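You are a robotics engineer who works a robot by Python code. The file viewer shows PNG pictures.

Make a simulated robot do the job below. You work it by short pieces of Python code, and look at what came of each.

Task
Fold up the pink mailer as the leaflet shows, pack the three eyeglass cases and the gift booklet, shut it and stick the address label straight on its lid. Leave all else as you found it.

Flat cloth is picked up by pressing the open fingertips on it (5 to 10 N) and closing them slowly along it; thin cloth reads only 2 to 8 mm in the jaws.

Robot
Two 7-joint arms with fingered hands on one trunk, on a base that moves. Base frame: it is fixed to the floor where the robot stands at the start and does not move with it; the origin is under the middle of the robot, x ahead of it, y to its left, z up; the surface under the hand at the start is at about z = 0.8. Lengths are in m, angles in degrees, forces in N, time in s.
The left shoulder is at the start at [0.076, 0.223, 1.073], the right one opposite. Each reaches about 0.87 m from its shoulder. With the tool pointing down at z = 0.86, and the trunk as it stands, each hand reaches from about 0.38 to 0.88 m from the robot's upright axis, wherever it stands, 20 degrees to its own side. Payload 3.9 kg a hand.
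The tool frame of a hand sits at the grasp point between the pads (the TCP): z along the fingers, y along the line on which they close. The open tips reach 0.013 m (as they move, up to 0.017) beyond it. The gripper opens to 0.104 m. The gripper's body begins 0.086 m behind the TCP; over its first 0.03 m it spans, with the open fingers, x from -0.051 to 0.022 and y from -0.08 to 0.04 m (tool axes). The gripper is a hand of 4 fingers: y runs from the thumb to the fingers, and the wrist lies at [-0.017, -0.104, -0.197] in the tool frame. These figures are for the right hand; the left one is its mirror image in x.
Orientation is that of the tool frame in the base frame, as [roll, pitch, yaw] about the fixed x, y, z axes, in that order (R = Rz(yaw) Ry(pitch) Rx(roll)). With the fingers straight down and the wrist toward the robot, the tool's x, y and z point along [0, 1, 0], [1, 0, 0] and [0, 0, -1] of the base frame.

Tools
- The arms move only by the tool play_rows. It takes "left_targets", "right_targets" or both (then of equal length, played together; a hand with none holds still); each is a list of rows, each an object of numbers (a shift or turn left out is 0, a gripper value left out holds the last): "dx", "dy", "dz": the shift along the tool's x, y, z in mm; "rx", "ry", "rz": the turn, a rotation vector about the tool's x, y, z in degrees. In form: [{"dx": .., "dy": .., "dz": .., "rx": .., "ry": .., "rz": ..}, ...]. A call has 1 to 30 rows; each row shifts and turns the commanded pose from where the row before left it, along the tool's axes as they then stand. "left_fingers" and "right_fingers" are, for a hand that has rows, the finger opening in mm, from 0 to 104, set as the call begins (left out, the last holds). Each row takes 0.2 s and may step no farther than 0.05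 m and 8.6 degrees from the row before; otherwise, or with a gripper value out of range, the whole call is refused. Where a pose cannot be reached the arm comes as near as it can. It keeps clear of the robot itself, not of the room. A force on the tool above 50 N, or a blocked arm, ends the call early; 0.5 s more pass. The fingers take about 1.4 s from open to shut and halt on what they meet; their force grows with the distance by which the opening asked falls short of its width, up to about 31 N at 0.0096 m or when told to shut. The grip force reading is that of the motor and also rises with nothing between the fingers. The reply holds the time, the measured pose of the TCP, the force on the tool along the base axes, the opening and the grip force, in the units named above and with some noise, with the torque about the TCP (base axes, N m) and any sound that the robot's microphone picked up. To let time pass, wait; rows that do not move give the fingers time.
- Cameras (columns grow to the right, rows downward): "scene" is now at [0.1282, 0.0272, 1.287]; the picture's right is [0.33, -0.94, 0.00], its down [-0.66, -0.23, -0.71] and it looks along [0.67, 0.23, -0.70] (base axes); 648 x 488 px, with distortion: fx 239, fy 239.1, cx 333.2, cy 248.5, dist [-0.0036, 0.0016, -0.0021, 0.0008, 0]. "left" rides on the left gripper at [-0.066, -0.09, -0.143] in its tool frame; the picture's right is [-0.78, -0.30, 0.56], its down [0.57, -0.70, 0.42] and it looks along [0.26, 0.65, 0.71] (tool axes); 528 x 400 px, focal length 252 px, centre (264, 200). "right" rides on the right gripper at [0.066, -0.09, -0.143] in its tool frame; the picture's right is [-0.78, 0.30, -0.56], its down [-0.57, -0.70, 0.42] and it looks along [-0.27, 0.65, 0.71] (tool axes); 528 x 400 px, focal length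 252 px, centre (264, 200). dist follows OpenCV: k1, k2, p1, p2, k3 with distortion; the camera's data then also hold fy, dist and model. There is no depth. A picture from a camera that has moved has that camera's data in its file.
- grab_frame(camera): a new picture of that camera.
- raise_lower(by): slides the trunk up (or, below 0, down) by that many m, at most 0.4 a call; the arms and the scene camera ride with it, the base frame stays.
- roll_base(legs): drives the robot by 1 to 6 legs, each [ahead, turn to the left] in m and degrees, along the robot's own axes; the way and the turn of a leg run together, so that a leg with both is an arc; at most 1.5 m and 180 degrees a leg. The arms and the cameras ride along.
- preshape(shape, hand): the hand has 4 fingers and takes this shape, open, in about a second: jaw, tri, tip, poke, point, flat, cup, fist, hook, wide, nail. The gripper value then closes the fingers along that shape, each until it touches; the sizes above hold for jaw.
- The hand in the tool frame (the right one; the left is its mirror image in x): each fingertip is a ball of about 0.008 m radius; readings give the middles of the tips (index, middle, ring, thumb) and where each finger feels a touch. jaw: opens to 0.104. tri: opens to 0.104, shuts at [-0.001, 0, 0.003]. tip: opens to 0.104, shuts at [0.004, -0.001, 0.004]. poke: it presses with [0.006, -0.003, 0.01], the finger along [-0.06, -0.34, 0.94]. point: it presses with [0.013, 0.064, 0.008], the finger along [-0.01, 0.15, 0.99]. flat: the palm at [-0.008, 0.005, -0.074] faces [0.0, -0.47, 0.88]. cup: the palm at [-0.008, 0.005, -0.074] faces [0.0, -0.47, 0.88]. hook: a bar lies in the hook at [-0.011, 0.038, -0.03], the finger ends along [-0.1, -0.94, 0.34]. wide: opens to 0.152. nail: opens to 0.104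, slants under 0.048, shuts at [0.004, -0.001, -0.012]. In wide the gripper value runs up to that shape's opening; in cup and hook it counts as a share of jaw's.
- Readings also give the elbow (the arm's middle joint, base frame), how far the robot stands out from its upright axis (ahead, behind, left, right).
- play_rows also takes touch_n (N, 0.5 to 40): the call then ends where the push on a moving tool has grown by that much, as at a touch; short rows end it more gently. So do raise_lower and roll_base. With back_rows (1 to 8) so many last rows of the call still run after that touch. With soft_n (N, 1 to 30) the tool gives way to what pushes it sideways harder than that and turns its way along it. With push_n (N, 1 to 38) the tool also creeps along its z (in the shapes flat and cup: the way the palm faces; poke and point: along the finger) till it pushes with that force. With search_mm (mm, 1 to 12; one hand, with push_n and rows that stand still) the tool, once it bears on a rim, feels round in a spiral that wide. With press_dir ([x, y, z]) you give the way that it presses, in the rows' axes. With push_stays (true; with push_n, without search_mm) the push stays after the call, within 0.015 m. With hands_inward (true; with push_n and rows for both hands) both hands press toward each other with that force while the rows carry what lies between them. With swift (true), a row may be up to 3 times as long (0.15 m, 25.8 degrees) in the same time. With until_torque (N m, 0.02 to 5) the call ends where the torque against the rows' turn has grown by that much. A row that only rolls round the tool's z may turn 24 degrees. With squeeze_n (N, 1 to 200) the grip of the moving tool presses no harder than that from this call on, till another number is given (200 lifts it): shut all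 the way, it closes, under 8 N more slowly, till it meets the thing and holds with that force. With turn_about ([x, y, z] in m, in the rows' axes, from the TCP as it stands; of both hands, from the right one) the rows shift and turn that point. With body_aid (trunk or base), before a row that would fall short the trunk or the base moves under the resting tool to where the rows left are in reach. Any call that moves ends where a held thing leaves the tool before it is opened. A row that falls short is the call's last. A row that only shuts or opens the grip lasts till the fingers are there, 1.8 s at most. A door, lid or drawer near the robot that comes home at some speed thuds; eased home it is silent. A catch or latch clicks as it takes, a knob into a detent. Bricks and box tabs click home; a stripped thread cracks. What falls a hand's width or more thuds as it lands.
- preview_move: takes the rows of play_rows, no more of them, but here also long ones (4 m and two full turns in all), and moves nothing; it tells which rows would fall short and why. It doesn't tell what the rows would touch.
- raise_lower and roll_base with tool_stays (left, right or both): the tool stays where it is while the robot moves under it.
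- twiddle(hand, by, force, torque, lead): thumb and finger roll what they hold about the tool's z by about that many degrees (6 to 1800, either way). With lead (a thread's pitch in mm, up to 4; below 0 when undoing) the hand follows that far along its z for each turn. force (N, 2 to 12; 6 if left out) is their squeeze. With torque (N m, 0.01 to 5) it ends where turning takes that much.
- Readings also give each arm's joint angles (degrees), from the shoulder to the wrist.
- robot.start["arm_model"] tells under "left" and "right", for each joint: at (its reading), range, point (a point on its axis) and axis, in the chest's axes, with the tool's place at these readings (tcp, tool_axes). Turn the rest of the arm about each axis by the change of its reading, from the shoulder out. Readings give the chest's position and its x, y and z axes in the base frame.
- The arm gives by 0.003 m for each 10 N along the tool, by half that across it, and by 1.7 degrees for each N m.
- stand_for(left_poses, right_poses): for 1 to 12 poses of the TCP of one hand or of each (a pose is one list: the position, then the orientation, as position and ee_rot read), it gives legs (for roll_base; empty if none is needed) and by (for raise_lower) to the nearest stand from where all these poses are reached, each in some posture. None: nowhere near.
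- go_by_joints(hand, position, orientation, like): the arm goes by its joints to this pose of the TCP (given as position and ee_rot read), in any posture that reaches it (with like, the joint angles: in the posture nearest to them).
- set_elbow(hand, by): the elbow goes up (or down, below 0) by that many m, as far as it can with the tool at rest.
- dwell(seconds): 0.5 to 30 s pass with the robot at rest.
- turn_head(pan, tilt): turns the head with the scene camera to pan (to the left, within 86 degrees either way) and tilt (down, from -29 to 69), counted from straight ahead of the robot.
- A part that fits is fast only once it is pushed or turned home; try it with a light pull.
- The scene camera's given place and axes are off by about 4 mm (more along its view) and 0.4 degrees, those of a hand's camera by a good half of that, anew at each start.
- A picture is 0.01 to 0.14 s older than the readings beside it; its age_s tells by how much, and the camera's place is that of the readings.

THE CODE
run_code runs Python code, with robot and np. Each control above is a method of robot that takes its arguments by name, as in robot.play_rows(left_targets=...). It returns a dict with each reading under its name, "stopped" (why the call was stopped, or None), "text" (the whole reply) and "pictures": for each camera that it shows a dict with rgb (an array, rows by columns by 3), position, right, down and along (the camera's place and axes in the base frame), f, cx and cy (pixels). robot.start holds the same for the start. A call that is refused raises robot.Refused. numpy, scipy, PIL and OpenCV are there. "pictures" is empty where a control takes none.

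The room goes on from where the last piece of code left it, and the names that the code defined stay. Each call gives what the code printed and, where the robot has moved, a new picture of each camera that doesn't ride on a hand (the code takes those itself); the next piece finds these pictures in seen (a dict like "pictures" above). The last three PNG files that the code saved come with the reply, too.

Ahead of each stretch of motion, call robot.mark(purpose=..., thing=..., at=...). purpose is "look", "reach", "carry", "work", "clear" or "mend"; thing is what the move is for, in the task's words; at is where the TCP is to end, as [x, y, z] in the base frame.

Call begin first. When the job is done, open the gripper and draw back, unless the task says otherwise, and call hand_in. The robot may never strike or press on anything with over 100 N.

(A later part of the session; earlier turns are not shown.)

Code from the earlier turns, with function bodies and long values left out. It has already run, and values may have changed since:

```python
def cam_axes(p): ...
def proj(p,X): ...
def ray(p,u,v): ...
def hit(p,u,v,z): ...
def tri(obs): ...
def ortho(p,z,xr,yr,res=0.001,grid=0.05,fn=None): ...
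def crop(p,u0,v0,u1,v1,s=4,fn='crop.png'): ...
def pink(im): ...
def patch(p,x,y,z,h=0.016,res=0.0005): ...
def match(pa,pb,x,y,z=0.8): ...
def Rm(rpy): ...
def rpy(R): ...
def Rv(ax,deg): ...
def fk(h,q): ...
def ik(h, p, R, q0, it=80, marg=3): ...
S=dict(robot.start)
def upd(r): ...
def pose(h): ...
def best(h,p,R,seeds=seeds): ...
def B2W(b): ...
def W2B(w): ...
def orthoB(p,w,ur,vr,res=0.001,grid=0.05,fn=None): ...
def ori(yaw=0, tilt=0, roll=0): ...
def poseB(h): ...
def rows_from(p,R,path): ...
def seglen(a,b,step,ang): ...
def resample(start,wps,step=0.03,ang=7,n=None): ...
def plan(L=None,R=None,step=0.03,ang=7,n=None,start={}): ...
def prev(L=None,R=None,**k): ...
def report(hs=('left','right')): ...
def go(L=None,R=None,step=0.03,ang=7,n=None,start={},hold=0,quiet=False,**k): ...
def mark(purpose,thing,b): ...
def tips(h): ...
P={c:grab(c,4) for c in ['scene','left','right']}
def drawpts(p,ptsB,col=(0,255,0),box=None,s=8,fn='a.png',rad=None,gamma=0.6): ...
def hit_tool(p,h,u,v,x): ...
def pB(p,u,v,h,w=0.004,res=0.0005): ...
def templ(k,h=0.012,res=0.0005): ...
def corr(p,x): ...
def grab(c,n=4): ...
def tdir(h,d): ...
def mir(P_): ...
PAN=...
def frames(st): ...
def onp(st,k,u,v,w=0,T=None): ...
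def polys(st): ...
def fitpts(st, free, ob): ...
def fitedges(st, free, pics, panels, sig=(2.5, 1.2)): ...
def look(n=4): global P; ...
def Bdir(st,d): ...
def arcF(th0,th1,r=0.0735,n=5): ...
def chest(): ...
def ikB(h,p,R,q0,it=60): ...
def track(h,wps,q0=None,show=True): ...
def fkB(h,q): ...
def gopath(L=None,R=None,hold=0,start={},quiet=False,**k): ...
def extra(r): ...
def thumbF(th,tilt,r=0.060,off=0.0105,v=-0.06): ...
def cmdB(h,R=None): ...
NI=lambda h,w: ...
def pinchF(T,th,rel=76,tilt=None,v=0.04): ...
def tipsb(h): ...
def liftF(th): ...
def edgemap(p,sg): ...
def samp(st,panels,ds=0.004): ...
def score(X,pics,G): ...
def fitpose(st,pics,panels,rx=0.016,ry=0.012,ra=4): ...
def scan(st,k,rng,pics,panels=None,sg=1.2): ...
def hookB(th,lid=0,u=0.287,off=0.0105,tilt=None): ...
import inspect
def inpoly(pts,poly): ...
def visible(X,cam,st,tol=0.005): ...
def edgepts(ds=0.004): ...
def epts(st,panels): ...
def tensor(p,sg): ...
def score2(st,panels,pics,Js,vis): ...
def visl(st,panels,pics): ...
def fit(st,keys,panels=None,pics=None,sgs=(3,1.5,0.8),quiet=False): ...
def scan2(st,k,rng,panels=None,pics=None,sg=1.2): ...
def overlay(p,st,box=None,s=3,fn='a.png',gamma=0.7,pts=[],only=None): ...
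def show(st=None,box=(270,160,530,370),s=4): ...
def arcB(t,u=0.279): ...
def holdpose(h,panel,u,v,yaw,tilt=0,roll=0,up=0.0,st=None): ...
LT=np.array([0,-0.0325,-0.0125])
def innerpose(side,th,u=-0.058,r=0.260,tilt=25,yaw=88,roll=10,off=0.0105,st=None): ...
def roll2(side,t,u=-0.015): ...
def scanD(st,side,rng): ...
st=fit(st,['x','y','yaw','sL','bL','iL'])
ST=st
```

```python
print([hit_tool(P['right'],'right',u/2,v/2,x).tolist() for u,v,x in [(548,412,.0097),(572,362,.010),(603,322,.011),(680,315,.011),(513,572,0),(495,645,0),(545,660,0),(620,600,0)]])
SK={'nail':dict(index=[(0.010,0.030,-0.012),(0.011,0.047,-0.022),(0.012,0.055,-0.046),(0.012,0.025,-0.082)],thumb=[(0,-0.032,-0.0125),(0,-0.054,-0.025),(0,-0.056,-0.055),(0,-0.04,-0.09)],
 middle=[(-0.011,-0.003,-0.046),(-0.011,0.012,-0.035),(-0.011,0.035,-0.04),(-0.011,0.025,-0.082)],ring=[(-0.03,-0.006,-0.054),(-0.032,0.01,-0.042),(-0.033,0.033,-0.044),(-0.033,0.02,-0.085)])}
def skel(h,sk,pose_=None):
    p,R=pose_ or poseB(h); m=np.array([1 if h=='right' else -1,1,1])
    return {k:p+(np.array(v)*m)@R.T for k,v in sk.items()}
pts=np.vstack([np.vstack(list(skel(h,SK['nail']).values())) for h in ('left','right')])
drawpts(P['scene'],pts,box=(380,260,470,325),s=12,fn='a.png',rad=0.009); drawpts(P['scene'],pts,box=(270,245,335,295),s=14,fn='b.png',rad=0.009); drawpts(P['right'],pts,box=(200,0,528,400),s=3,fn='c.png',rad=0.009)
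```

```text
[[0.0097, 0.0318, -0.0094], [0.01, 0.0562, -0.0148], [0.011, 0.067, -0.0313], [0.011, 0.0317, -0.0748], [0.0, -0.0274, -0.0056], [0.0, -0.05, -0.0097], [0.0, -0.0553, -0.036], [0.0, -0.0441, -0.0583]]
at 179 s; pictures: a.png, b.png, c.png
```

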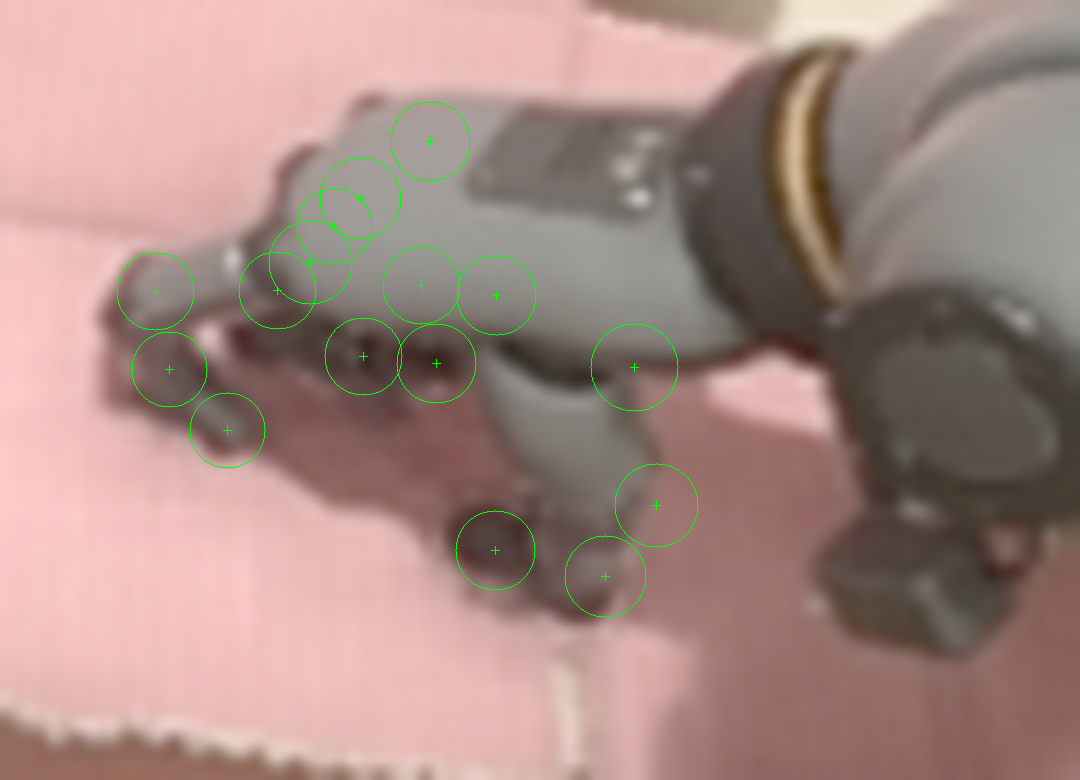

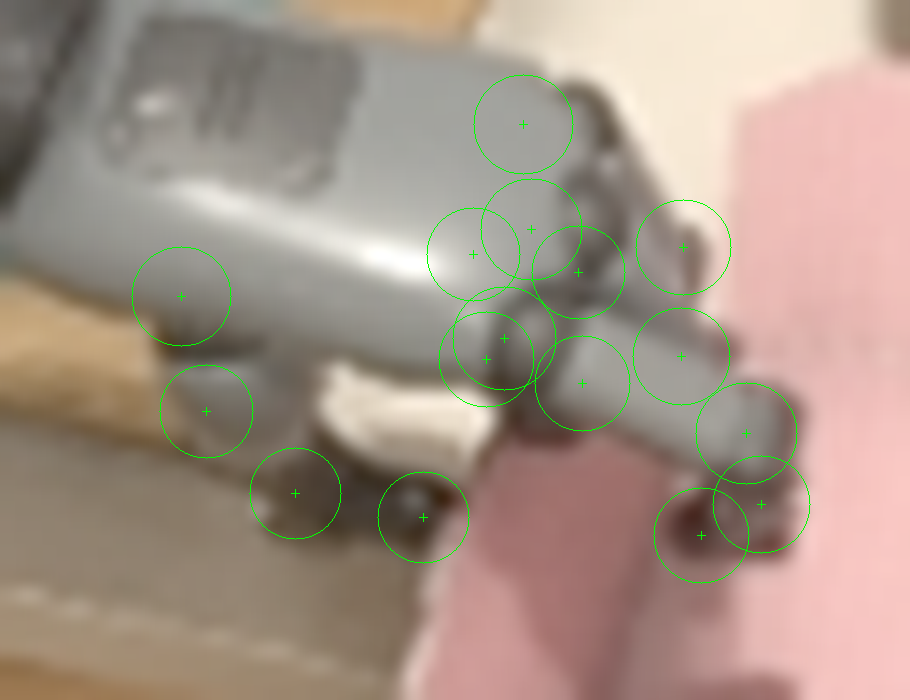

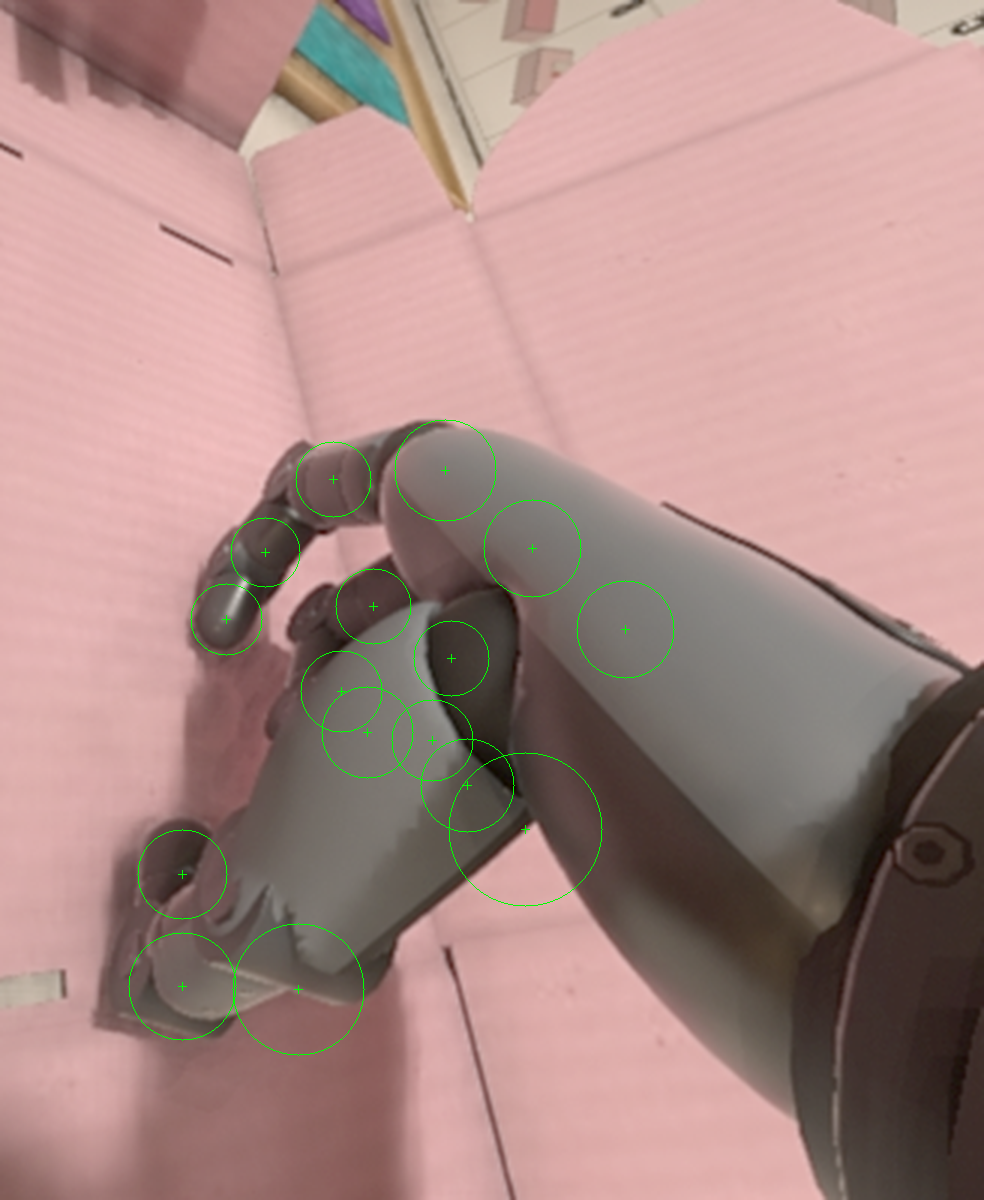

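```python
def chain(pts,rads,ds=0.009):
    out=[]
    for (a,ra),(b,rb) in zip(zip(pts,rads),list(zip(pts,rads))[1:]):
        a=np.array(a,float);b=np.array(b,float); n=max(1,int(np.linalg.norm(b-a)/ds))
        out+=[(*(a+(b-a)*t),ra+(rb-ra)*t) for t in np.arange(n)/n]
    return out+[(*pts[-1],rads[-1])]
BODY={'palm':sum([chain([(x,0.02+0.1*x,-0.085),(x,-0.06,-0.14)],[0.014,0.02],0.018) for x in (0.006,-0.014,-0.034)],[]),
      'wrist':chain([(-0.017,-0.07,-0.15),(-0.017,-0.104,-0.197)],[0.036,0.048],0.02),'cam':[(0.066,-0.097,-0.152,0.023)]}
def nailmodel(o=48):
    d=(o-48)/2000
    return {'itip':[(0.010,0.031+d,-0.012,0.008)],'ttip':[(0,-0.0325-d,-0.0125,0.008)],
      'index':chain([(0.0105,0.040+d,-0.017),(0.011,0.048+d,-0.021),(0.012,0.057+d/2,-0.043),(0.012,0.025,-0.082)],[0.008,0.009,0.010,0.011]),
      'thumb':chain([(0,-0.043-d,-0.016),(0,-0.054-d,-0.019),(0,-0.052-d/2,-0.046),(0,-0.025,-0.075)],[0.009,0.011,0.012,0.016]),
      'middle':chain([(-0.011,-0.003,-0.046),(-0.011,0.014,-0.036),(-0.011,0.036,-0.042),(-0.011,0.025,-0.082)],[0.008,0.009,0.01,0.011]),
      'ring':chain([(-0.03,-0.006,-0.054),(-0.032,0.011,-0.043),(-0.033,0.033,-0.046),(-0.035,0.02,-0.085)],[0.008,0.009,0.01,0.011]),**BODY}
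def spheres(h,pose_,model):
    p,R=pose_; m=np.array([1 if h=='right' else -1,1,1]); names=sum([[k]*len(v) for k,v in model.items()],[]); A=np.array(sum([list(v) for v in model.values()],[]))
    return p+(A[:,:3]*m)@R.T,A[:,3],names
def pdist(X,R,t,poly):
    L=(X-t)@R; Q=np.array(poly); a=Q; b=np.roll(Q,-1,0); ab=b-a
    s=np.clip(((L[:,None,:2]-a)*ab).sum(-1)/(ab*ab).sum(-1),0,1); d2=((L[:,None,:2]-(a+s[...,None]*ab))**2).sum(-1).min(1)
    d2[inpoly(L[:,:2],poly)]=0; return np.sqrt(d2+L[:,2]**2)
def clear(h,pose_,model,st,skip=(),other=None,top=3):
    X,r,names=spheres(h,pose_,model); T=frames(st); res={}
    def add(d,k):
        for n_,x in zip(names,d):
            if (n_,k) not in skip and x<res.get((n_,k),1): res[(n_,k)]=x
    for k in PAN: add(pdist(X,*T[k],PAN[k][3])-r-0.0015,k)
    add(np.hypot(np.maximum(X[:,2],0),np.maximum(-0.211-X[:,0],0))-r,'table')
    if other is not None: add((np.linalg.norm(X[:,None]-other[0][None],axis=2)-other[1][None]).min(1)-r,'hand')
    return [(f'{a}-{b}',int(round(v*1000))) for (a,b),v in sorted(res.items(),key=lambda kv:kv[1])[:top]]
N48=nailmodel(48); OTH=spheres('right',poseB('right'),nailmodel(44))
def earpose(k,e,hh,r,yaw,tilt,roll=0,off=0.0105,st=None):
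    st=st or ST; su=-1 if k[1]=='F' else 1; s=1 if k[2]=='L' else -1
    R=ori(st['yaw']-s*yaw,tilt,s*roll)
    return onp({**st,k:e},k,su*(0.08+hh),s*(0.1205+r),-off)-R@LT,R
def earF(side,e,st=None,off=0.0105):
    f=np.clip(e/135,0,1); return earpose('eF'+side,e,0.038+0.004*f,0.062-0.012*f,20+55*np.clip((e-30)/105,0,1),28,0,off,st)
def earB(side,e,st=None,off=0.0105):
    f=np.clip(e/135,0,1); return earpose('eB'+side,e,0.040,0.062-0.012*f,100-10*f,22,20*(1-f),off,st)
for e in range(0,140,15):
    print('F',e,np.round(earF('L',e)[0],3),clear('left',earF('L',e),N48,{**ST,'eFL':e},[('ttip','eFL')],OTH,4))
for e in range(0,140,15):
    print('B',e,np.round(earB('L',e)[0],3),clear('left',earB('L',e),N48,{**ST,'eBL':e},[('ttip','eBL')],OTH,4))
track('left',[earB('L',0),earB('L',60),earB('L',135),earF('L',0),earF('L',60),earF('L',135)])
```

```text
F 0 [-0.255  0.156  0.039] [('ring-iL', 2), ('thumb-eFL', 10), ('middle-eFL', 12), ('middle-iL', 19)]
F 15 [-0.239  0.157  0.044] [('ring-iL', 5), ('thumb-eFL', 11), ('middle-eFL', 12), ('middle-iL', 18)]
F 30 [-0.225  0.154  0.049] [('thumb-eFL', 11), ('ring-iL', 12), ('middle-eFL', 12), ('thumb-iL', 17)]
F 45 [-0.213  0.142  0.053] [('thumb-eFL', 11), ('middle-eFL', 12), ('thumb-iL', 18), ('ring-iL', 22)]
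F 60 [-0.205  0.128  0.057] [('thumb-eFL', 10), ('middle-eFL', 12), ('thumb-iL', 24), ('ring-eFL', 25)]
F 75 [-0.2    0.112  0.059] [('thumb-eFL', 9), ('middle-eFL', 13), ('ring-eFL', 26), ('thumb-iL', 33)]
F 90 [-0.198  0.095  0.06 ] [('thumb-eFL', 9), ('middle-eFL', 13), ('ring-eFL', 28), ('itip-eFL', 33)]
F 105 [-0.201  0.078  0.061] [('thumb-eFL', 8), ('middle-eFL', 15), ('ring-eFL', 30), ('itip-eFL', 30)]
F 120 [-0.208  0.062  0.06 ] [('thumb-eFL', 6), ('middle-eFL', 17), ('itip-eFL', 27), ('thumb-F', 28)]
F 135 [-0.218  0.048  0.058] [('thumb-eFL', 5), ('middle-eFL', 19), ('thumb-F', 24), ('itip-eFL', 25)]
B 0 [-0.078  0.151  0.028] [('thumb-eBL', 2), ('ring-wL', 6), ('thumb-iL', 8), ('middle-eBL', 11)]
B 15 [-0.09   0.149  0.037] [('thumb-iL', 3), ('thumb-eBL', 5), ('middle-eBL', 13), ('ring-eBL', 17)]
B 30 [-0.101  0.143  0.046] [('thumb-iL', -1), ('thumb-eBL', 7), ('middle-eBL', 14), ('ring-eBL', 19)]
B 45 [-0.11   0.134  0.054] [('thumb-iL', 2), ('thumb-eBL', 9), ('middle-eBL', 13), ('ring-eBL', 20)]
B 60 [-0.116  0.122  0.06 ] [('thumb-eBL', 10), ('middle-eBL', 12), ('thumb-iL', 14), ('ring-eBL', 20)]
B 75 [-0.12   0.109  0.065] [('thumb-eBL', 11), ('middle-eBL', 11), ('ring-eBL', 21), ('thumb-iL', 28)]
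B 90 [-0.121  0.094  0.067] [('middle-eBL', 11), ('thumb-eBL', 11), ('ring-eBL', 21), ('itip-eBL', 39)]
B 105 [-0.118  0.081  0.066] [('thumb-eBL', 10), ('middle-eBL', 11), ('ring-eBL', 21), ('itip-eBL', 34)]
B 120 [-0.113  0.068  0.064] [('thumb-eBL', 9), ('middle-eBL', 12), ('ring-eBL', 21), ('itip-eBL', 30)]
B 135 [-0.106  0.057  0.06 ] [('thumb-eBL', 8), ('middle-eBL', 13), ('ring-eBL', 21), ('itip-eBL', 27)]
[-0.078  0.151  0.028] [28, 40, -16, 83, 101, -73, -90] marg 42 err 0.0 0.0 elbow [-0.45  0.39  0.17] wrist [-0.1   0.32  0.17]
[-0.116  0.122  0.06 ] [24, 43, -16, 97, 98, -70, -70] marg 44 err 0.0 0.0 elbow [-0.46  0.4   0.17] wrist [-0.13  0.29  0.2 ]
[-0.106  0.057  0.06 ] [31, 38, -23, 92, 94, -67, -54] marg 47 err 0.0 0.0 elbow [-0.43  0.37  0.17] wrist [-0.11  0.23  0.2 ]
[-0.255  0.156  0.039] [-32, 25, -25, 138, -16, -37, 27] marg 6 err 0.0 0.0 elbow [-0.75  0.34  0.12] wrist [-0.43  0.22  0.16]
[-0.205  0.128  0.057] [-13, 48, -27, 133, 5, -33, 32] marg 10 err 0.0 0.0 elbow [-0.64  0.44  0.15] wrist [-0.36  0.24  0.18]
[-0.218  0.048  0.058] [51, 80, -85, 128, 55, 2, 10] marg 16 err 0.0 0.0 elbow [-0.46  0.48  0.34] wrist [-0.27  0.23  0.18]
at 179 s; pictures: none, as the robot has not moved
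```

```python
def chk(h,path,model,sts,skip=(),other=None,every=1,top=3):
    for i,ps in enumerate(path):
        if i%every==0 or i==len(path)-1:
            s_=sts[i] if isinstance(sts,list) else sts
            print(i,np.round(ps[0],3),clear(h,ps,model,s_,skip,other,top))
def earB(side,e,st=None,off=0.0105,dr=0):
    f=np.clip(e/135,0,1); return earpose('eB'+side,e,0.040,0.056-0.008*f+dr,100-10*f,20,20*(1-f),off,st)
p0,R0=poseB('left')
a=earB('L',0,off=0.016,dr=0.045)
wps=[(p0+[0.01,0.003,0.012],R0),(np.array([-0.115,0.197,0.058]),a[1]),a,earB('L',0,off=0.015)]
path=resample((p0,R0),wps,0.018,7); chk('left',path,N48,ST,(),OTH)
es=list(range(0,140,15)); chk('left',[earB('L',e) for e in es],N48,[{**ST,'eBL':e} for e in es],[('ttip','eBL')],OTH)
for yaw in (30,45,60):
  for roll in (-15,0,15):
    ps=earpose('eFL',0,0.038,0.058,yaw,28,roll); ps2=earpose('eFL',30,0.038,0.056,yaw,28,roll)
    q,ep,er,_=ikB('left',*ps,np.array(S['left_joint angles'],float))
    print(yaw,roll,clear('left',ps,N48,ST,[('ttip','eFL')],None,2),clear('left',ps2,N48,{**ST,'eFL':30},[('ttip','eFL')],None,2),np.round(q))
```

```text
0 [-0.189  0.192  0.062] [('ttip-iL', 12), ('middle-iL', 18), ('thumb-iL', 22)]
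1 [-0.172  0.193  0.061] [('ttip-iL', 12), ('middle-iL', 17), ('thumb-iL', 22)]
2 [-0.155  0.194  0.06 ] [('ttip-iL', 12), ('middle-iL', 17), ('thumb-iL', 21)]
3 [-0.138  0.196  0.059] [('ttip-iL', 11), ('middle-iL', 16), ('thumb-iL', 21)]
4 [-0.121  0.197  0.058] [('ttip-iL', 10), ('middle-iL', 16), ('thumb-iL', 20)]
5 [-0.107  0.195  0.05 ] [('middle-iL', 10), ('ttip-iL', 13), ('thumb-iL', 22)]
6 [-0.094  0.193  0.039] [('middle-iL', 11), ('thumb-iL', 19), ('ttip-iL', 21)]
7 [-0.082  0.191  0.027] [('middle-eBL', 11), ('itip-eBL', 12), ('thumb-table', 16)]
8 [-0.076  0.179  0.023] [('middle-eBL', 5), ('itip-eBL', 6), ('thumb-iL', 11)]
9 [-0.075  0.162  0.024] [('ring-wL', 5), ('middle-eBL', 5), ('ttip-eBL', 6)]
10 [-0.074  0.145  0.024] [('thumb-eBL', -2), ('ring-wL', -1), ('middle-eBL', 5)]
0 [-0.077  0.145  0.027] [('thumb-eBL', -4), ('ring-wL', 3), ('middle-eBL', 10)]
1 [-0.088  0.144  0.035] [('thumb-eBL', 0), ('thumb-iL', 7), ('middle-eBL', 13)]
2 [-0.098  0.139  0.044] [('thumb-eBL', 2), ('thumb-iL', 3), ('middle-eBL', 13)]
3 [-0.107  0.131  0.051] [('thumb-iL', 6), ('thumb-eBL', 6), ('middle-eBL', 12)]
4 [-0.113  0.12   0.057] [('thumb-eBL', 10), ('middle-eBL', 11), ('thumb-iL', 16)]
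5 [-0.117  0.108  0.061] [('middle-eBL', 10), ('thumb-eBL', 11), ('ring-eBL', 20)]
6 [-0.118  0.095  0.063] [('middle-eBL', 9), ('thumb-eBL', 11), ('ring-eBL', 20)]
7 [-0.116  0.082  0.063] [('middle-eBL', 9), ('thumb-eBL', 11), ('ring-eBL', 20)]
8 [-0.111  0.069  0.061] [('thumb-eBL', 9), ('middle-eBL', 10), ('ring-eBL', 20)]
9 [-0.105  0.059  0.058] [('thumb-eBL', 8), ('middle-eBL', 11), ('ring-eBL', 20)]
30 -15 [('ring-iL', -6), ('thumb-eFL', 10)] [('ring-iL', 1), ('middle-eFL', 9)] [-30.  37. -17. 139.  19. -30.  20.]
30 0 [('ring-iL', 8), ('thumb-eFL', 10)] [('middle-eFL', 10), ('thumb-eFL', 11)] [-31.  31. -23. 139.   1. -34.  16.]
30 15 [('middle-eFL', 5), ('thumb-eFL', 9)] [('middle-eFL', 8), ('thumb-eFL', 11)] [-31.  26. -28. 138. -17. -36.  11.]
45 -15 [('ring-iL', 0), ('thumb-eFL', 8)] [('thumb-iL', 3), ('ring-iL', 7)] [-24.  56. -15. 138.  49. -23.   6.]
45 0 [('thumb-eFL', 8), ('middle-eFL', 10)] [('middle-eFL', 10), ('thumb-iL', 10)] [-27.  48. -19. 140.  28. -28.   4.]
45 15 [('middle-eFL', 5), ('thumb-eFL', 8)] [('middle-eFL', 7), ('thumb-iL', 9)] [-29.  41. -24. 140.   8. -29.  -1.]
60 -15 [('thumb-eFL', 6), ('ring-iL', 9)] [('thumb-iL', -2), ('thumb-eFL', 10)] [-18.  58.  -9. 133.  88. -34. -26.]
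60 0 [('thumb-eFL', 6), ('itip-eFL', 7)] [('thumb-iL', 4), ('thumb-eFL', 10)] [-21.  61. -15. 139.  65. -25. -22.]
60 15 [('itip-eFL', 0), ('itip-F', 0)] [('thumb-iL', 4), ('middle-eFL', 6)] [-25.  56. -19. 141.  40. -23. -20.]
at 179 s; pictures: none, as the robot has not moved
```

```python
def earB(side,e,st=None,off=0.0105,dr=0):
    f=np.clip(e/135,0,1); g=np.clip(e/50,0,1); return earpose('eB'+side,e,0.041,0.058-0.010*f+dr,106-16*f,27-5*g,20*(1-f),off,st)
a=earB('L',0,off=0.016,dr=0.042)
wps=[(p0+[0.01,0.003,0.012],R0),(np.array([-0.115,0.197,0.062]),a[1]),a,earB('L',0,off=0.014)]
path=resample((p0,R0),wps,0.02,7); chk('left',path,N48,ST,(),OTH)
es=list(range(0,140,15)); chk('left',[earB('L',e) for e in es],N48,[{**ST,'eBL':e} for e in es],[('ttip','eBL')],OTH)
print(robot.preview_move(left_targets=rows_from(p0,R0,path+[earB('L',e) for e in es]))['text'])
```

```text
0 [-0.188  0.192  0.062] [('ttip-iL', 12), ('middle-iL', 18), ('thumb-iL', 22)]
1 [-0.17   0.193  0.062] [('ttip-iL', 12), ('middle-iL', 18), ('thumb-iL', 22)]
2 [-0.152  0.195  0.062] [('ttip-iL', 11), ('middle-iL', 18), ('thumb-iL', 21)]
3 [-0.134  0.196  0.062] [('ttip-iL', 10), ('middle-iL', 17), ('thumb-iL', 20)]
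4 [-0.116  0.197  0.062] [('ttip-iL', 11), ('middle-iL', 17), ('thumb-iL', 21)]
5 [-0.103  0.194  0.05 ] [('middle-iL', 10), ('ttip-iL', 18), ('ttip-eBL', 25)]
6 [-0.09   0.192  0.037] [('middle-iL', 17), ('thumb-table', 19), ('ttip-eBL', 19)]
7 [-0.081  0.184  0.028] [('thumb-table', 10), ('middle-eBL', 11), ('palm-iL', 16)]
8 [-0.08   0.166  0.029] [('ttip-eBL', 5), ('middle-eBL', 10), ('thumb-table', 11)]
9 [-0.079  0.148  0.029] [('thumb-eBL', 3), ('ttip-eBL', 5), ('ring-wL', 5)]
0 [-0.082  0.148  0.031] [('thumb-eBL', 1), ('ring-wL', 8), ('thumb-iL', 11)]
1 [-0.092  0.146  0.04 ] [('thumb-eBL', 4), ('thumb-iL', 6), ('middle-eBL', 14)]
2 [-0.102  0.14   0.047] [('thumb-iL', 3), ('thumb-eBL', 6), ('middle-eBL', 14)]
3 [-0.11   0.132  0.054] [('thumb-iL', 4), ('thumb-eBL', 9), ('middle-eBL', 13)]
4 [-0.116  0.121  0.06 ] [('thumb-eBL', 10), ('middle-eBL', 12), ('thumb-iL', 15)]
5 [-0.119  0.108  0.064] [('middle-eBL', 11), ('thumb-eBL', 11), ('ring-eBL', 21)]
6 [-0.119  0.095  0.066] [('middle-eBL', 10), ('thumb-eBL', 11), ('ring-eBL', 21)]
7 [-0.117  0.081  0.066] [('thumb-eBL', 10), ('middle-eBL', 11), ('ring-eBL', 21)]
8 [-0.111  0.069  0.064] [('thumb-eBL', 9), ('middle-eBL', 12), ('ring-eBL', 21)]
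9 [-0.104  0.059  0.06 ] [('thumb-eBL', 8), ('middle-eBL', 13), ('ring-eBL', 21)]
every row is in reach
left fingertips at the last pose, as now bent (base frame): [[0.555, 0.137, 0.882], [0.561, 0.187, 0.902], [0.577, 0.199, 0.908], [0.546, 0.197, 0.861]]
at 179 s; pictures: scene
```

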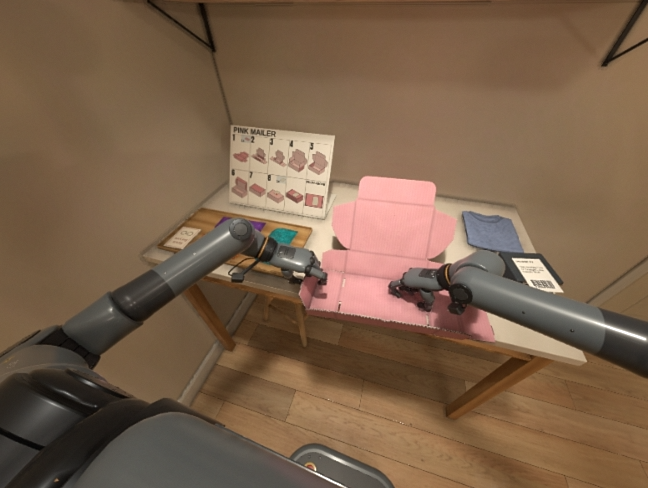

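```python
mark('reach','back left ear of the mailer',earB('L',0)[0])
r=gopath(L=path)
if not r['stopped'] and np.linalg.norm(S['left_force'])<4:
    mark('work','back left ear of the mailer',earB('L',70)[0])
    r=gopath(L=[earB('L',e) for e in np.arange(7,71,9)],hold=1)
look(); st=dict(ST); st['B']=scan2(st,'B',np.arange(45,85,1.),['B','eBR','lid','wL','tuck']); st['eBL']=scan2(st,'eBL',np.arange(10,90,2.)); st=fit(st,['x','y','yaw','B','eBL']); show(st)
```

```text
> right_still pressing with: 22
  > right_touch: [[0.013, 0.0239, -0.0042], -, -, [0.006, -0.0257, -0.0035]]
left B [-0.0788  0.1476  0.0297] z [ 0.21 -0.5  -0.84] F [ 0.3 -0.3 -0.3] w 0.0478 gf 0.1 q [34, 40, -18, 72, 109, -80, -99]
  > left_touch: [-, -, -, [-0.0025, -0.025, -0.0126]]
  > right_still pressing with: 22
  > right_touch: [[0.014, 0.0239, -0.0043], -, -, [0.0051, -0.0263, -0.0047]]
left B [-0.1155  0.1101  0.0641] z [ 0.15 -0.38 -0.91] F [ 0.2  0.3 -0.8] w 0.0476 gf 0.1 q [28, 46, -21, 95, 103, -69, -71]
B [(54.0, 199.8), (51.0, 179.4), (66.0, 141.5)]
eBL [(70.0, 32.5), (64.0, 24.6), (50.0, 21.9)]
{'x': -0.1695, 'y': -0.0062, 'yaw': 5.3, 'B': 54.8, 'eBL': 70.0} score 841.7
at 184 s; pictures: scene, a.png, b.png, c.png
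```

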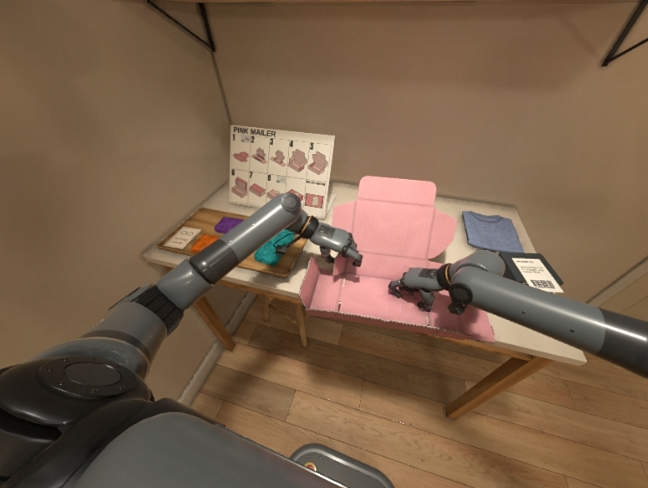

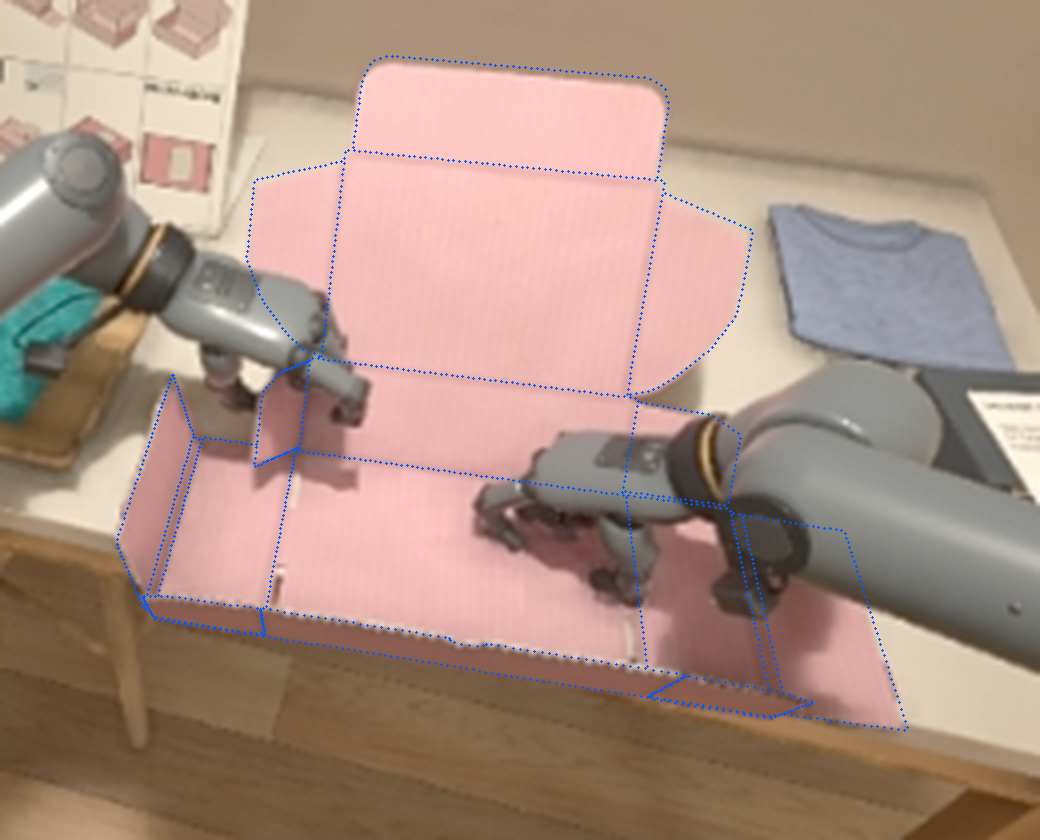

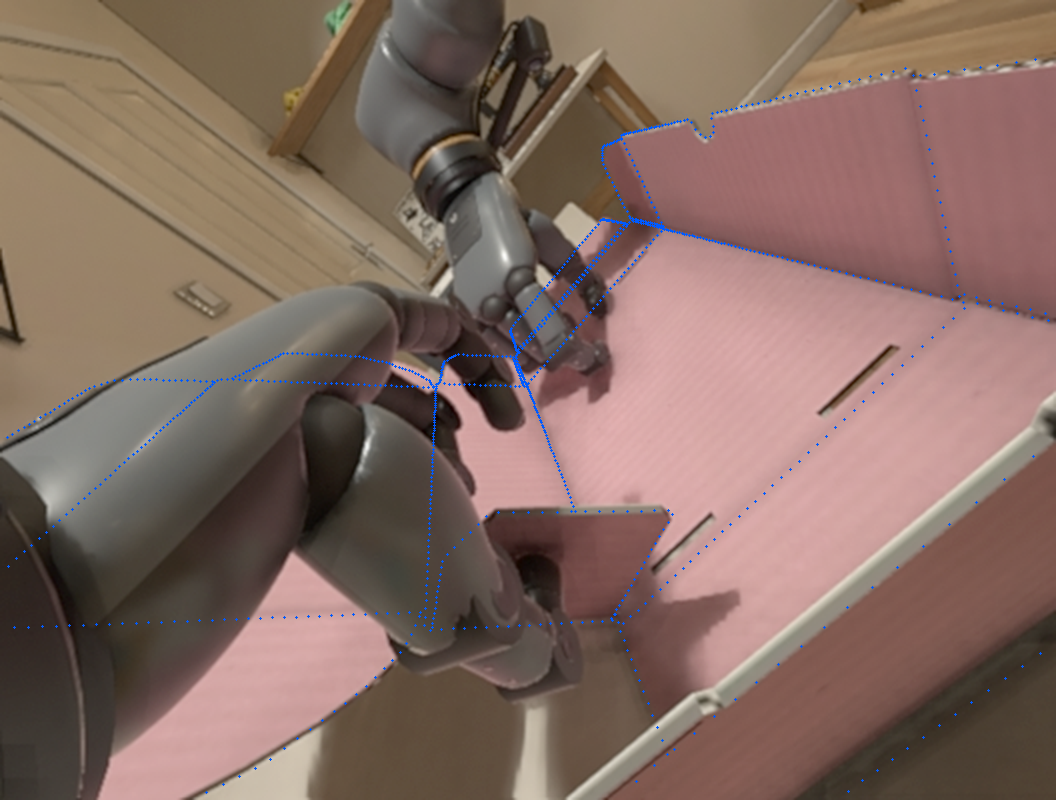

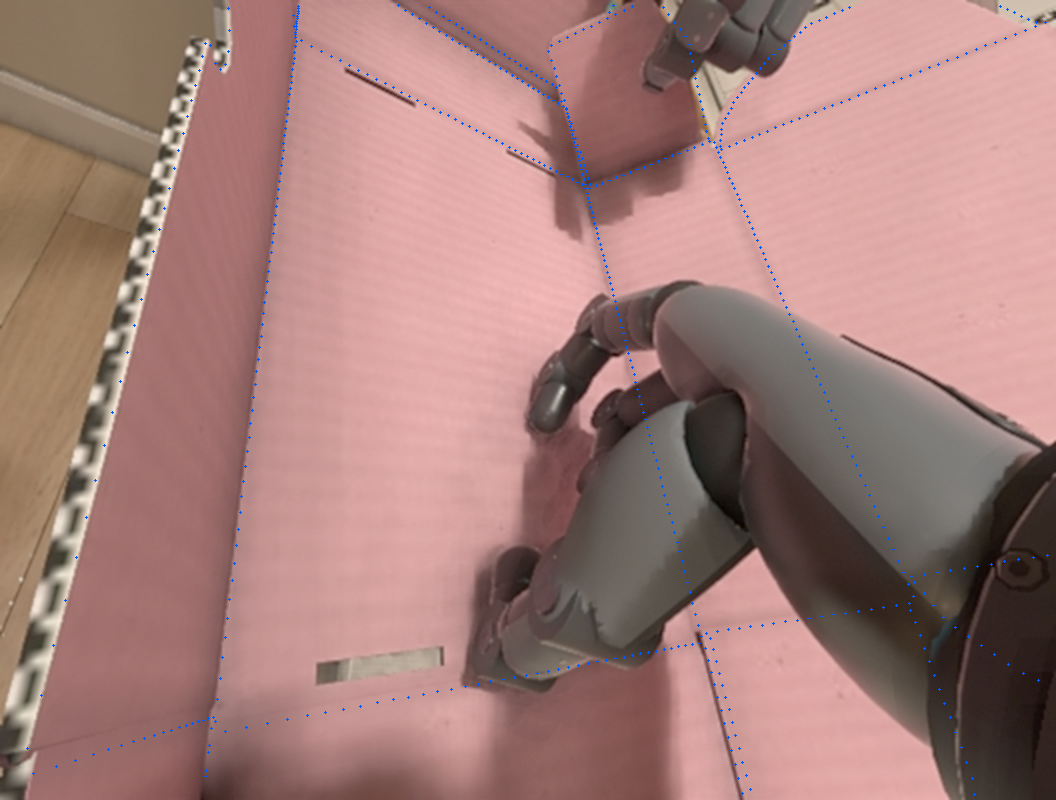

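```python
ST.update(x=-0.1696,y=-0.0065,yaw=5.35,B=54)
es=[135,145,155]; chk('left',[earB('L',e) for e in es],N48,[{**ST,'eBL':e} for e in es],[('ttip','eBL')],OTH,top=6)
mark('work','back left ear of the mailer',earB('L',150)[0])
r=gopath(L=[earB('L',e) for e in np.arange(80,151,10)],hold=1)
look(); st=dict(ST); st['eBL']=140; st['B']=scan2(st,'B',np.arange(35,70,1.),['B','eBR','lid','wL','tuck']); st['eBL']=scan2(st,'eBL',np.arange(110,170,2.)); st=fit(st,['B','eBL']); show(st)
```

```text
0 [-0.105  0.059  0.06 ] [('thumb-eBL', 8), ('middle-eBL', 13), ('ring-eBL', 21), ('itip-eBL', 25), ('thumb-B', 28), ('ring-lid', 31)]
1 [-0.1    0.053  0.056] [('thumb-eBL', 6), ('middle-eBL', 14), ('ring-eBL', 22), ('thumb-B', 22), ('itip-eBL', 25), ('ring-lid', 26)]
2 [-0.094  0.047  0.053] [('thumb-eBL', 4), ('thumb-B', 16), ('middle-eBL', 16), ('ring-lid', 19), ('ttip-B', 20), ('ring-eBL', 23)]
  > left_touch: [-, -, -, [0.004, -0.026, -0.0047]]
  > right_still pressing with: 22
  > right_touch: [[0.0138, 0.0246, -0.0049], -, -, [0.0057, -0.0262, -0.0037]]
left B [-0.0998  0.0493  0.0544] z [ 0.03 -0.37 -0.93] F [-0.9  0.8  0. ] w 0.0474 gf 0.0 q [35, 39, -28, 89, 97, -64, -56]
B [(47.0, 187.1), (41.0, 157.4), (57.0, 110.6)]
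eBL [(148.0, 42.5), (124.0, 37.2), (136.0, 35.7)]
{'B': 47.3, 'eBL': 146.4} score 797.3
at 186 s; pictures: scene, a.png, b.png, c.png
```

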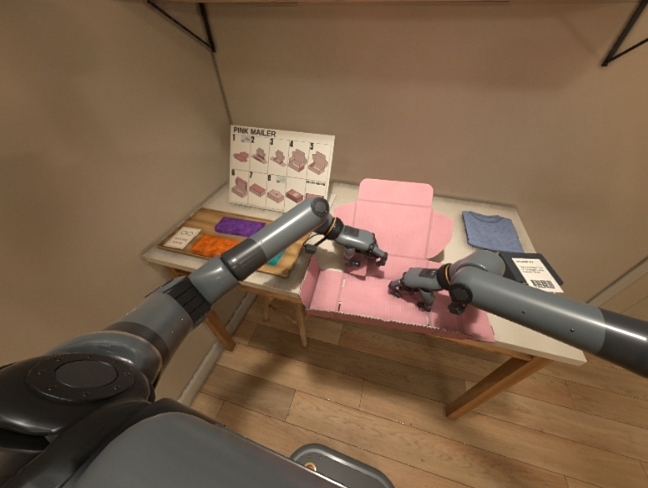

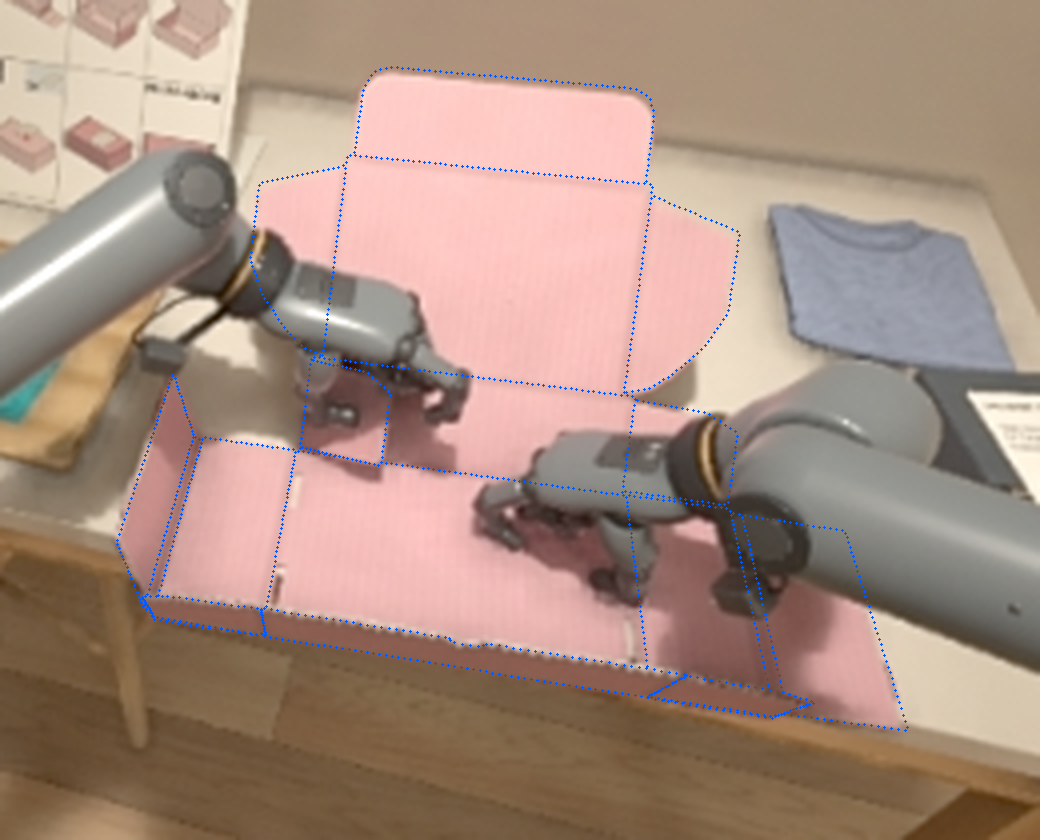

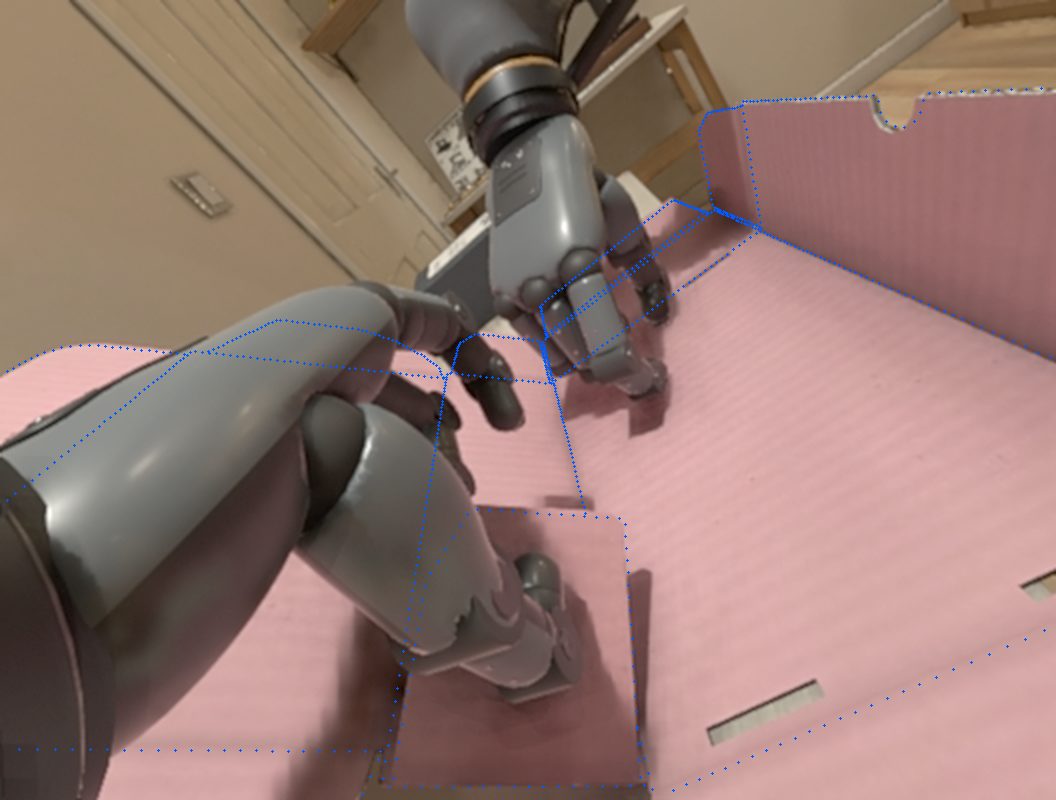

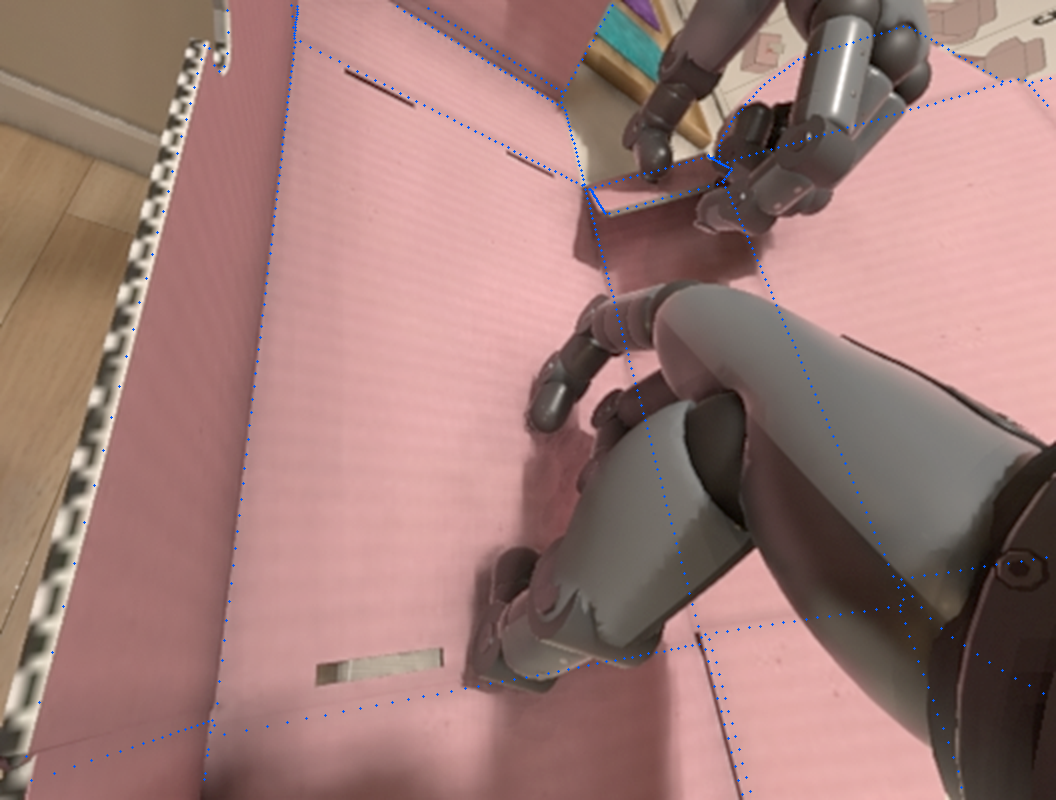

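```python
sB=lambda b:{**ST,'B':b}
def earF(side,e,st=None,off=0.0105,dr=0):
    f=np.clip(e/150,0,1.1); return earpose('eF'+side,e,0.039+0.003*f,0.058-0.008*f+dr,38+52*np.clip((e-30)/120,0,1),28-6*f,0,off,st)
p1=[earB('L',154,sB(48)),earB('L',161,sB(46)),earB('L',167,sB(45))]
chk('left',p1,N48,[{**sB(b),'eBL':e} for e,b in ((154,48),(161,46),(167,45))],[('ttip','eBL')],OTH,top=4)
back=[earB('L',e,sB(b)) for e,b in ((152,48),(135,51),(118,53),(100,54),(82,54))]
a=earF('L',0,off=0.018)
wps=[(back[-1][0]+[-0.04,0.006,0.022],ori(-80,24)),(np.array([-0.235,0.135,0.103]),ori(-45,27)),(a[0]+[-0.012,-0.002,0.055],a[1]),(a[0]+[-0.003,0,0.012],a[1]),earF('L',0,off=0.014)]
path=resample(back[-1],wps,0.024,7); chk('left',path,N48,{**ST,'eBL':84},(),OTH)
es=list(range(0,166,15)); sF=lambda e:{**ST,'eBL':84,'F':73-8*np.clip((e-100)/50,0,1)}
chk('left',[earF('L',e,sF(e)) for e in es],N48,[{**sF(e),'eFL':e} for e in es],[('ttip','eFL')],OTH)
print(robot.preview_move(left_targets=rows_from(*poseB('left'),path+[earF('L',e,sF(e)) for e in es]))['text'])
```

```text
0 [-0.09   0.048  0.053] [('thumb-eBL', 4), ('thumb-B', 17), ('middle-eBL', 17), ('ttip-B', 21)]
1 [-0.084  0.045  0.049] [('thumb-eBL', 3), ('thumb-B', 12), ('ttip-B', 16), ('middle-eBL', 19)]
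2 [-0.08   0.043  0.046] [('thumb-eBL', 2), ('thumb-B', 7), ('ttip-B', 12), ('ring-lid', 19)]
0 [-0.139  0.105  0.075] [('ttip-eBL', 5), ('thumb-eBL', 15), ('middle-eBL', 17)]
1 [-0.158  0.108  0.086] [('ttip-eBL', 21), ('thumb-eBL', 28), ('ring-eBL', 29)]
2 [-0.173  0.113  0.089] [('thumb-iL', 28), ('ring-eBL', 35), ('ttip-eBL', 37)]
3 [-0.187  0.118  0.092] [('thumb-iL', 25), ('ring-eBL', 46), ('ttip-iL', 49)]
4 [-0.2    0.123  0.095] [('thumb-iL', 22), ('ttip-iL', 45), ('thumb-eFL', 51)]
5 [-0.214  0.128  0.099] [('thumb-iL', 20), ('thumb-eFL', 36), ('ttip-iL', 42)]
6 [-0.228  0.133  0.102] [('thumb-iL', 20), ('thumb-eFL', 26), ('ttip-eFL', 37)]
7 [-0.246  0.136  0.1  ] [('thumb-eFL', 19), ('ttip-eFL', 24), ('thumb-iL', 27)]
8 [-0.268  0.139  0.095] [('ttip-eFL', 17), ('thumb-eFL', 21), ('thumb-iL', 45)]
9 [-0.275  0.141  0.081] [('ttip-eFL', 12), ('thumb-eFL', 20), ('itip-eFL', 33)]
10 [-0.27   0.142  0.059] [('ttip-eFL', 7), ('thumb-eFL', 15), ('itip-eFL', 20)]
11 [-0.261  0.143  0.039] [('ttip-eFL', 5), ('middle-eFL', 8), ('ring-iL', 10)]
0 [-0.258  0.143  0.04 ] [('thumb-eFL', 9), ('ring-iL', 9), ('middle-eFL', 10)]
1 [-0.244  0.144  0.044] [('thumb-eFL', 10), ('middle-eFL', 11), ('ring-iL', 12)]
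2 [-0.23   0.142  0.048] [('thumb-eFL', 11), ('middle-eFL', 11), ('thumb-iL', 13)]
3 [-0.219  0.132  0.052] [('thumb-eFL', 11), ('middle-eFL', 11), ('thumb-iL', 12)]
4 [-0.211  0.12   0.055] [('thumb-eFL', 11), ('middle-eFL', 11), ('thumb-iL', 19)]
5 [-0.206  0.106  0.057] [('thumb-eFL', 11), ('middle-eFL', 11), ('ring-eFL', 23)]
6 [-0.205  0.09   0.058] [('thumb-eFL', 10), ('middle-eFL', 12), ('ring-eFL', 24)]
7 [-0.208  0.075  0.059] [('thumb-eFL', 9), ('middle-eFL', 12), ('ring-eFL', 26)]
8 [-0.216  0.059  0.059] [('thumb-eFL', 8), ('middle-eFL', 14), ('ring-eFL', 29)]
9 [-0.227  0.046  0.058] [('thumb-eFL', 7), ('middle-eFL', 16), ('itip-eFL', 27)]
10 [-0.241  0.035  0.055] [('thumb-eFL', 5), ('middle-eFL', 19), ('thumb-F', 21)]
11 [-0.25   0.027  0.05 ] [('thumb-eFL', 3), ('thumb-F', 10), ('ttip-F', 13)]
every row is in reach
left fingertips at the last pose, as now bent (base frame): [[0.419, 0.076, 0.871], [0.424, 0.126, 0.891], [0.441, 0.137, 0.897], [0.409, 0.135, 0.85]]
at 186 s; pictures: scene
```

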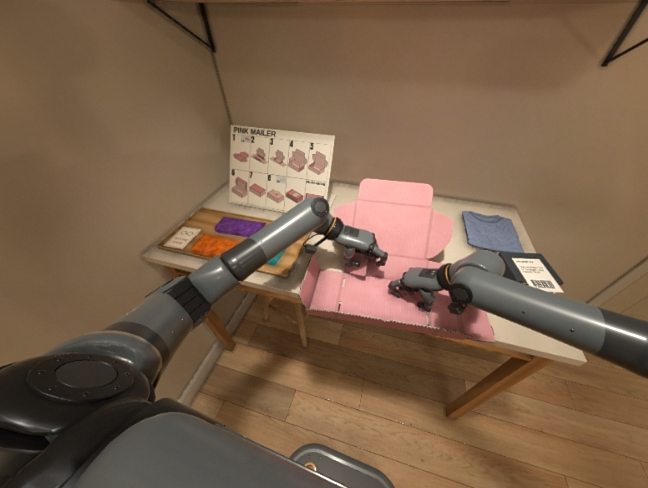

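```python
mark('work','back left ear of the mailer',p1[-1][0])
r=gopath(L=p1,hold=1)
mark('reach','front left ear of the mailer',earF('L',0)[0])
r=gopath(L=back+path)
look(); st=dict(ST); st['eBL']=scan2(st,'eBL',np.arange(50,110,2.)); st=fit(st,['x','y','yaw','B','F','eBL']); show(st)
```

```text
> left_touch: [-, -, -, [0.0036, -0.0293, -0.0047]]
  > right_still pressing with: 22
  > right_touch: [[0.0137, 0.0241, -0.0041], -, -, [0.006, -0.0259, -0.0041]]
left B [-0.0792  0.0445  0.0443] z [ 0.04 -0.37 -0.93] F [-0.8 -0.2  0.2] w 0.0482 gf 0.0 q [38, 36, -29, 83, 97, -64, -58]
  > right_still pressing with: 22
  > right_touch: [[0.0137, 0.0252, -0.0039], -, -, [0.0048, -0.0268, -0.0053]]
left B [-0.2625  0.1429  0.038 ] z [ 0.4  -0.26 -0.88] F [-0.1 -0.6 -0.2] w 0.0482 gf 0.2 q [-24, 62, -28, 135, -16, -20, 56]
eBL [(84.0, 42.9), (94.0, 39.1), (70.0, 18.3)]
{'x': -0.1693, 'y': -0.0058, 'yaw': 5.3, 'B': 46.7, 'F': 73.6, 'eBL': 90.7} score 719.6
at 191 s; pictures: scene, a.png, b.png, c.png
```

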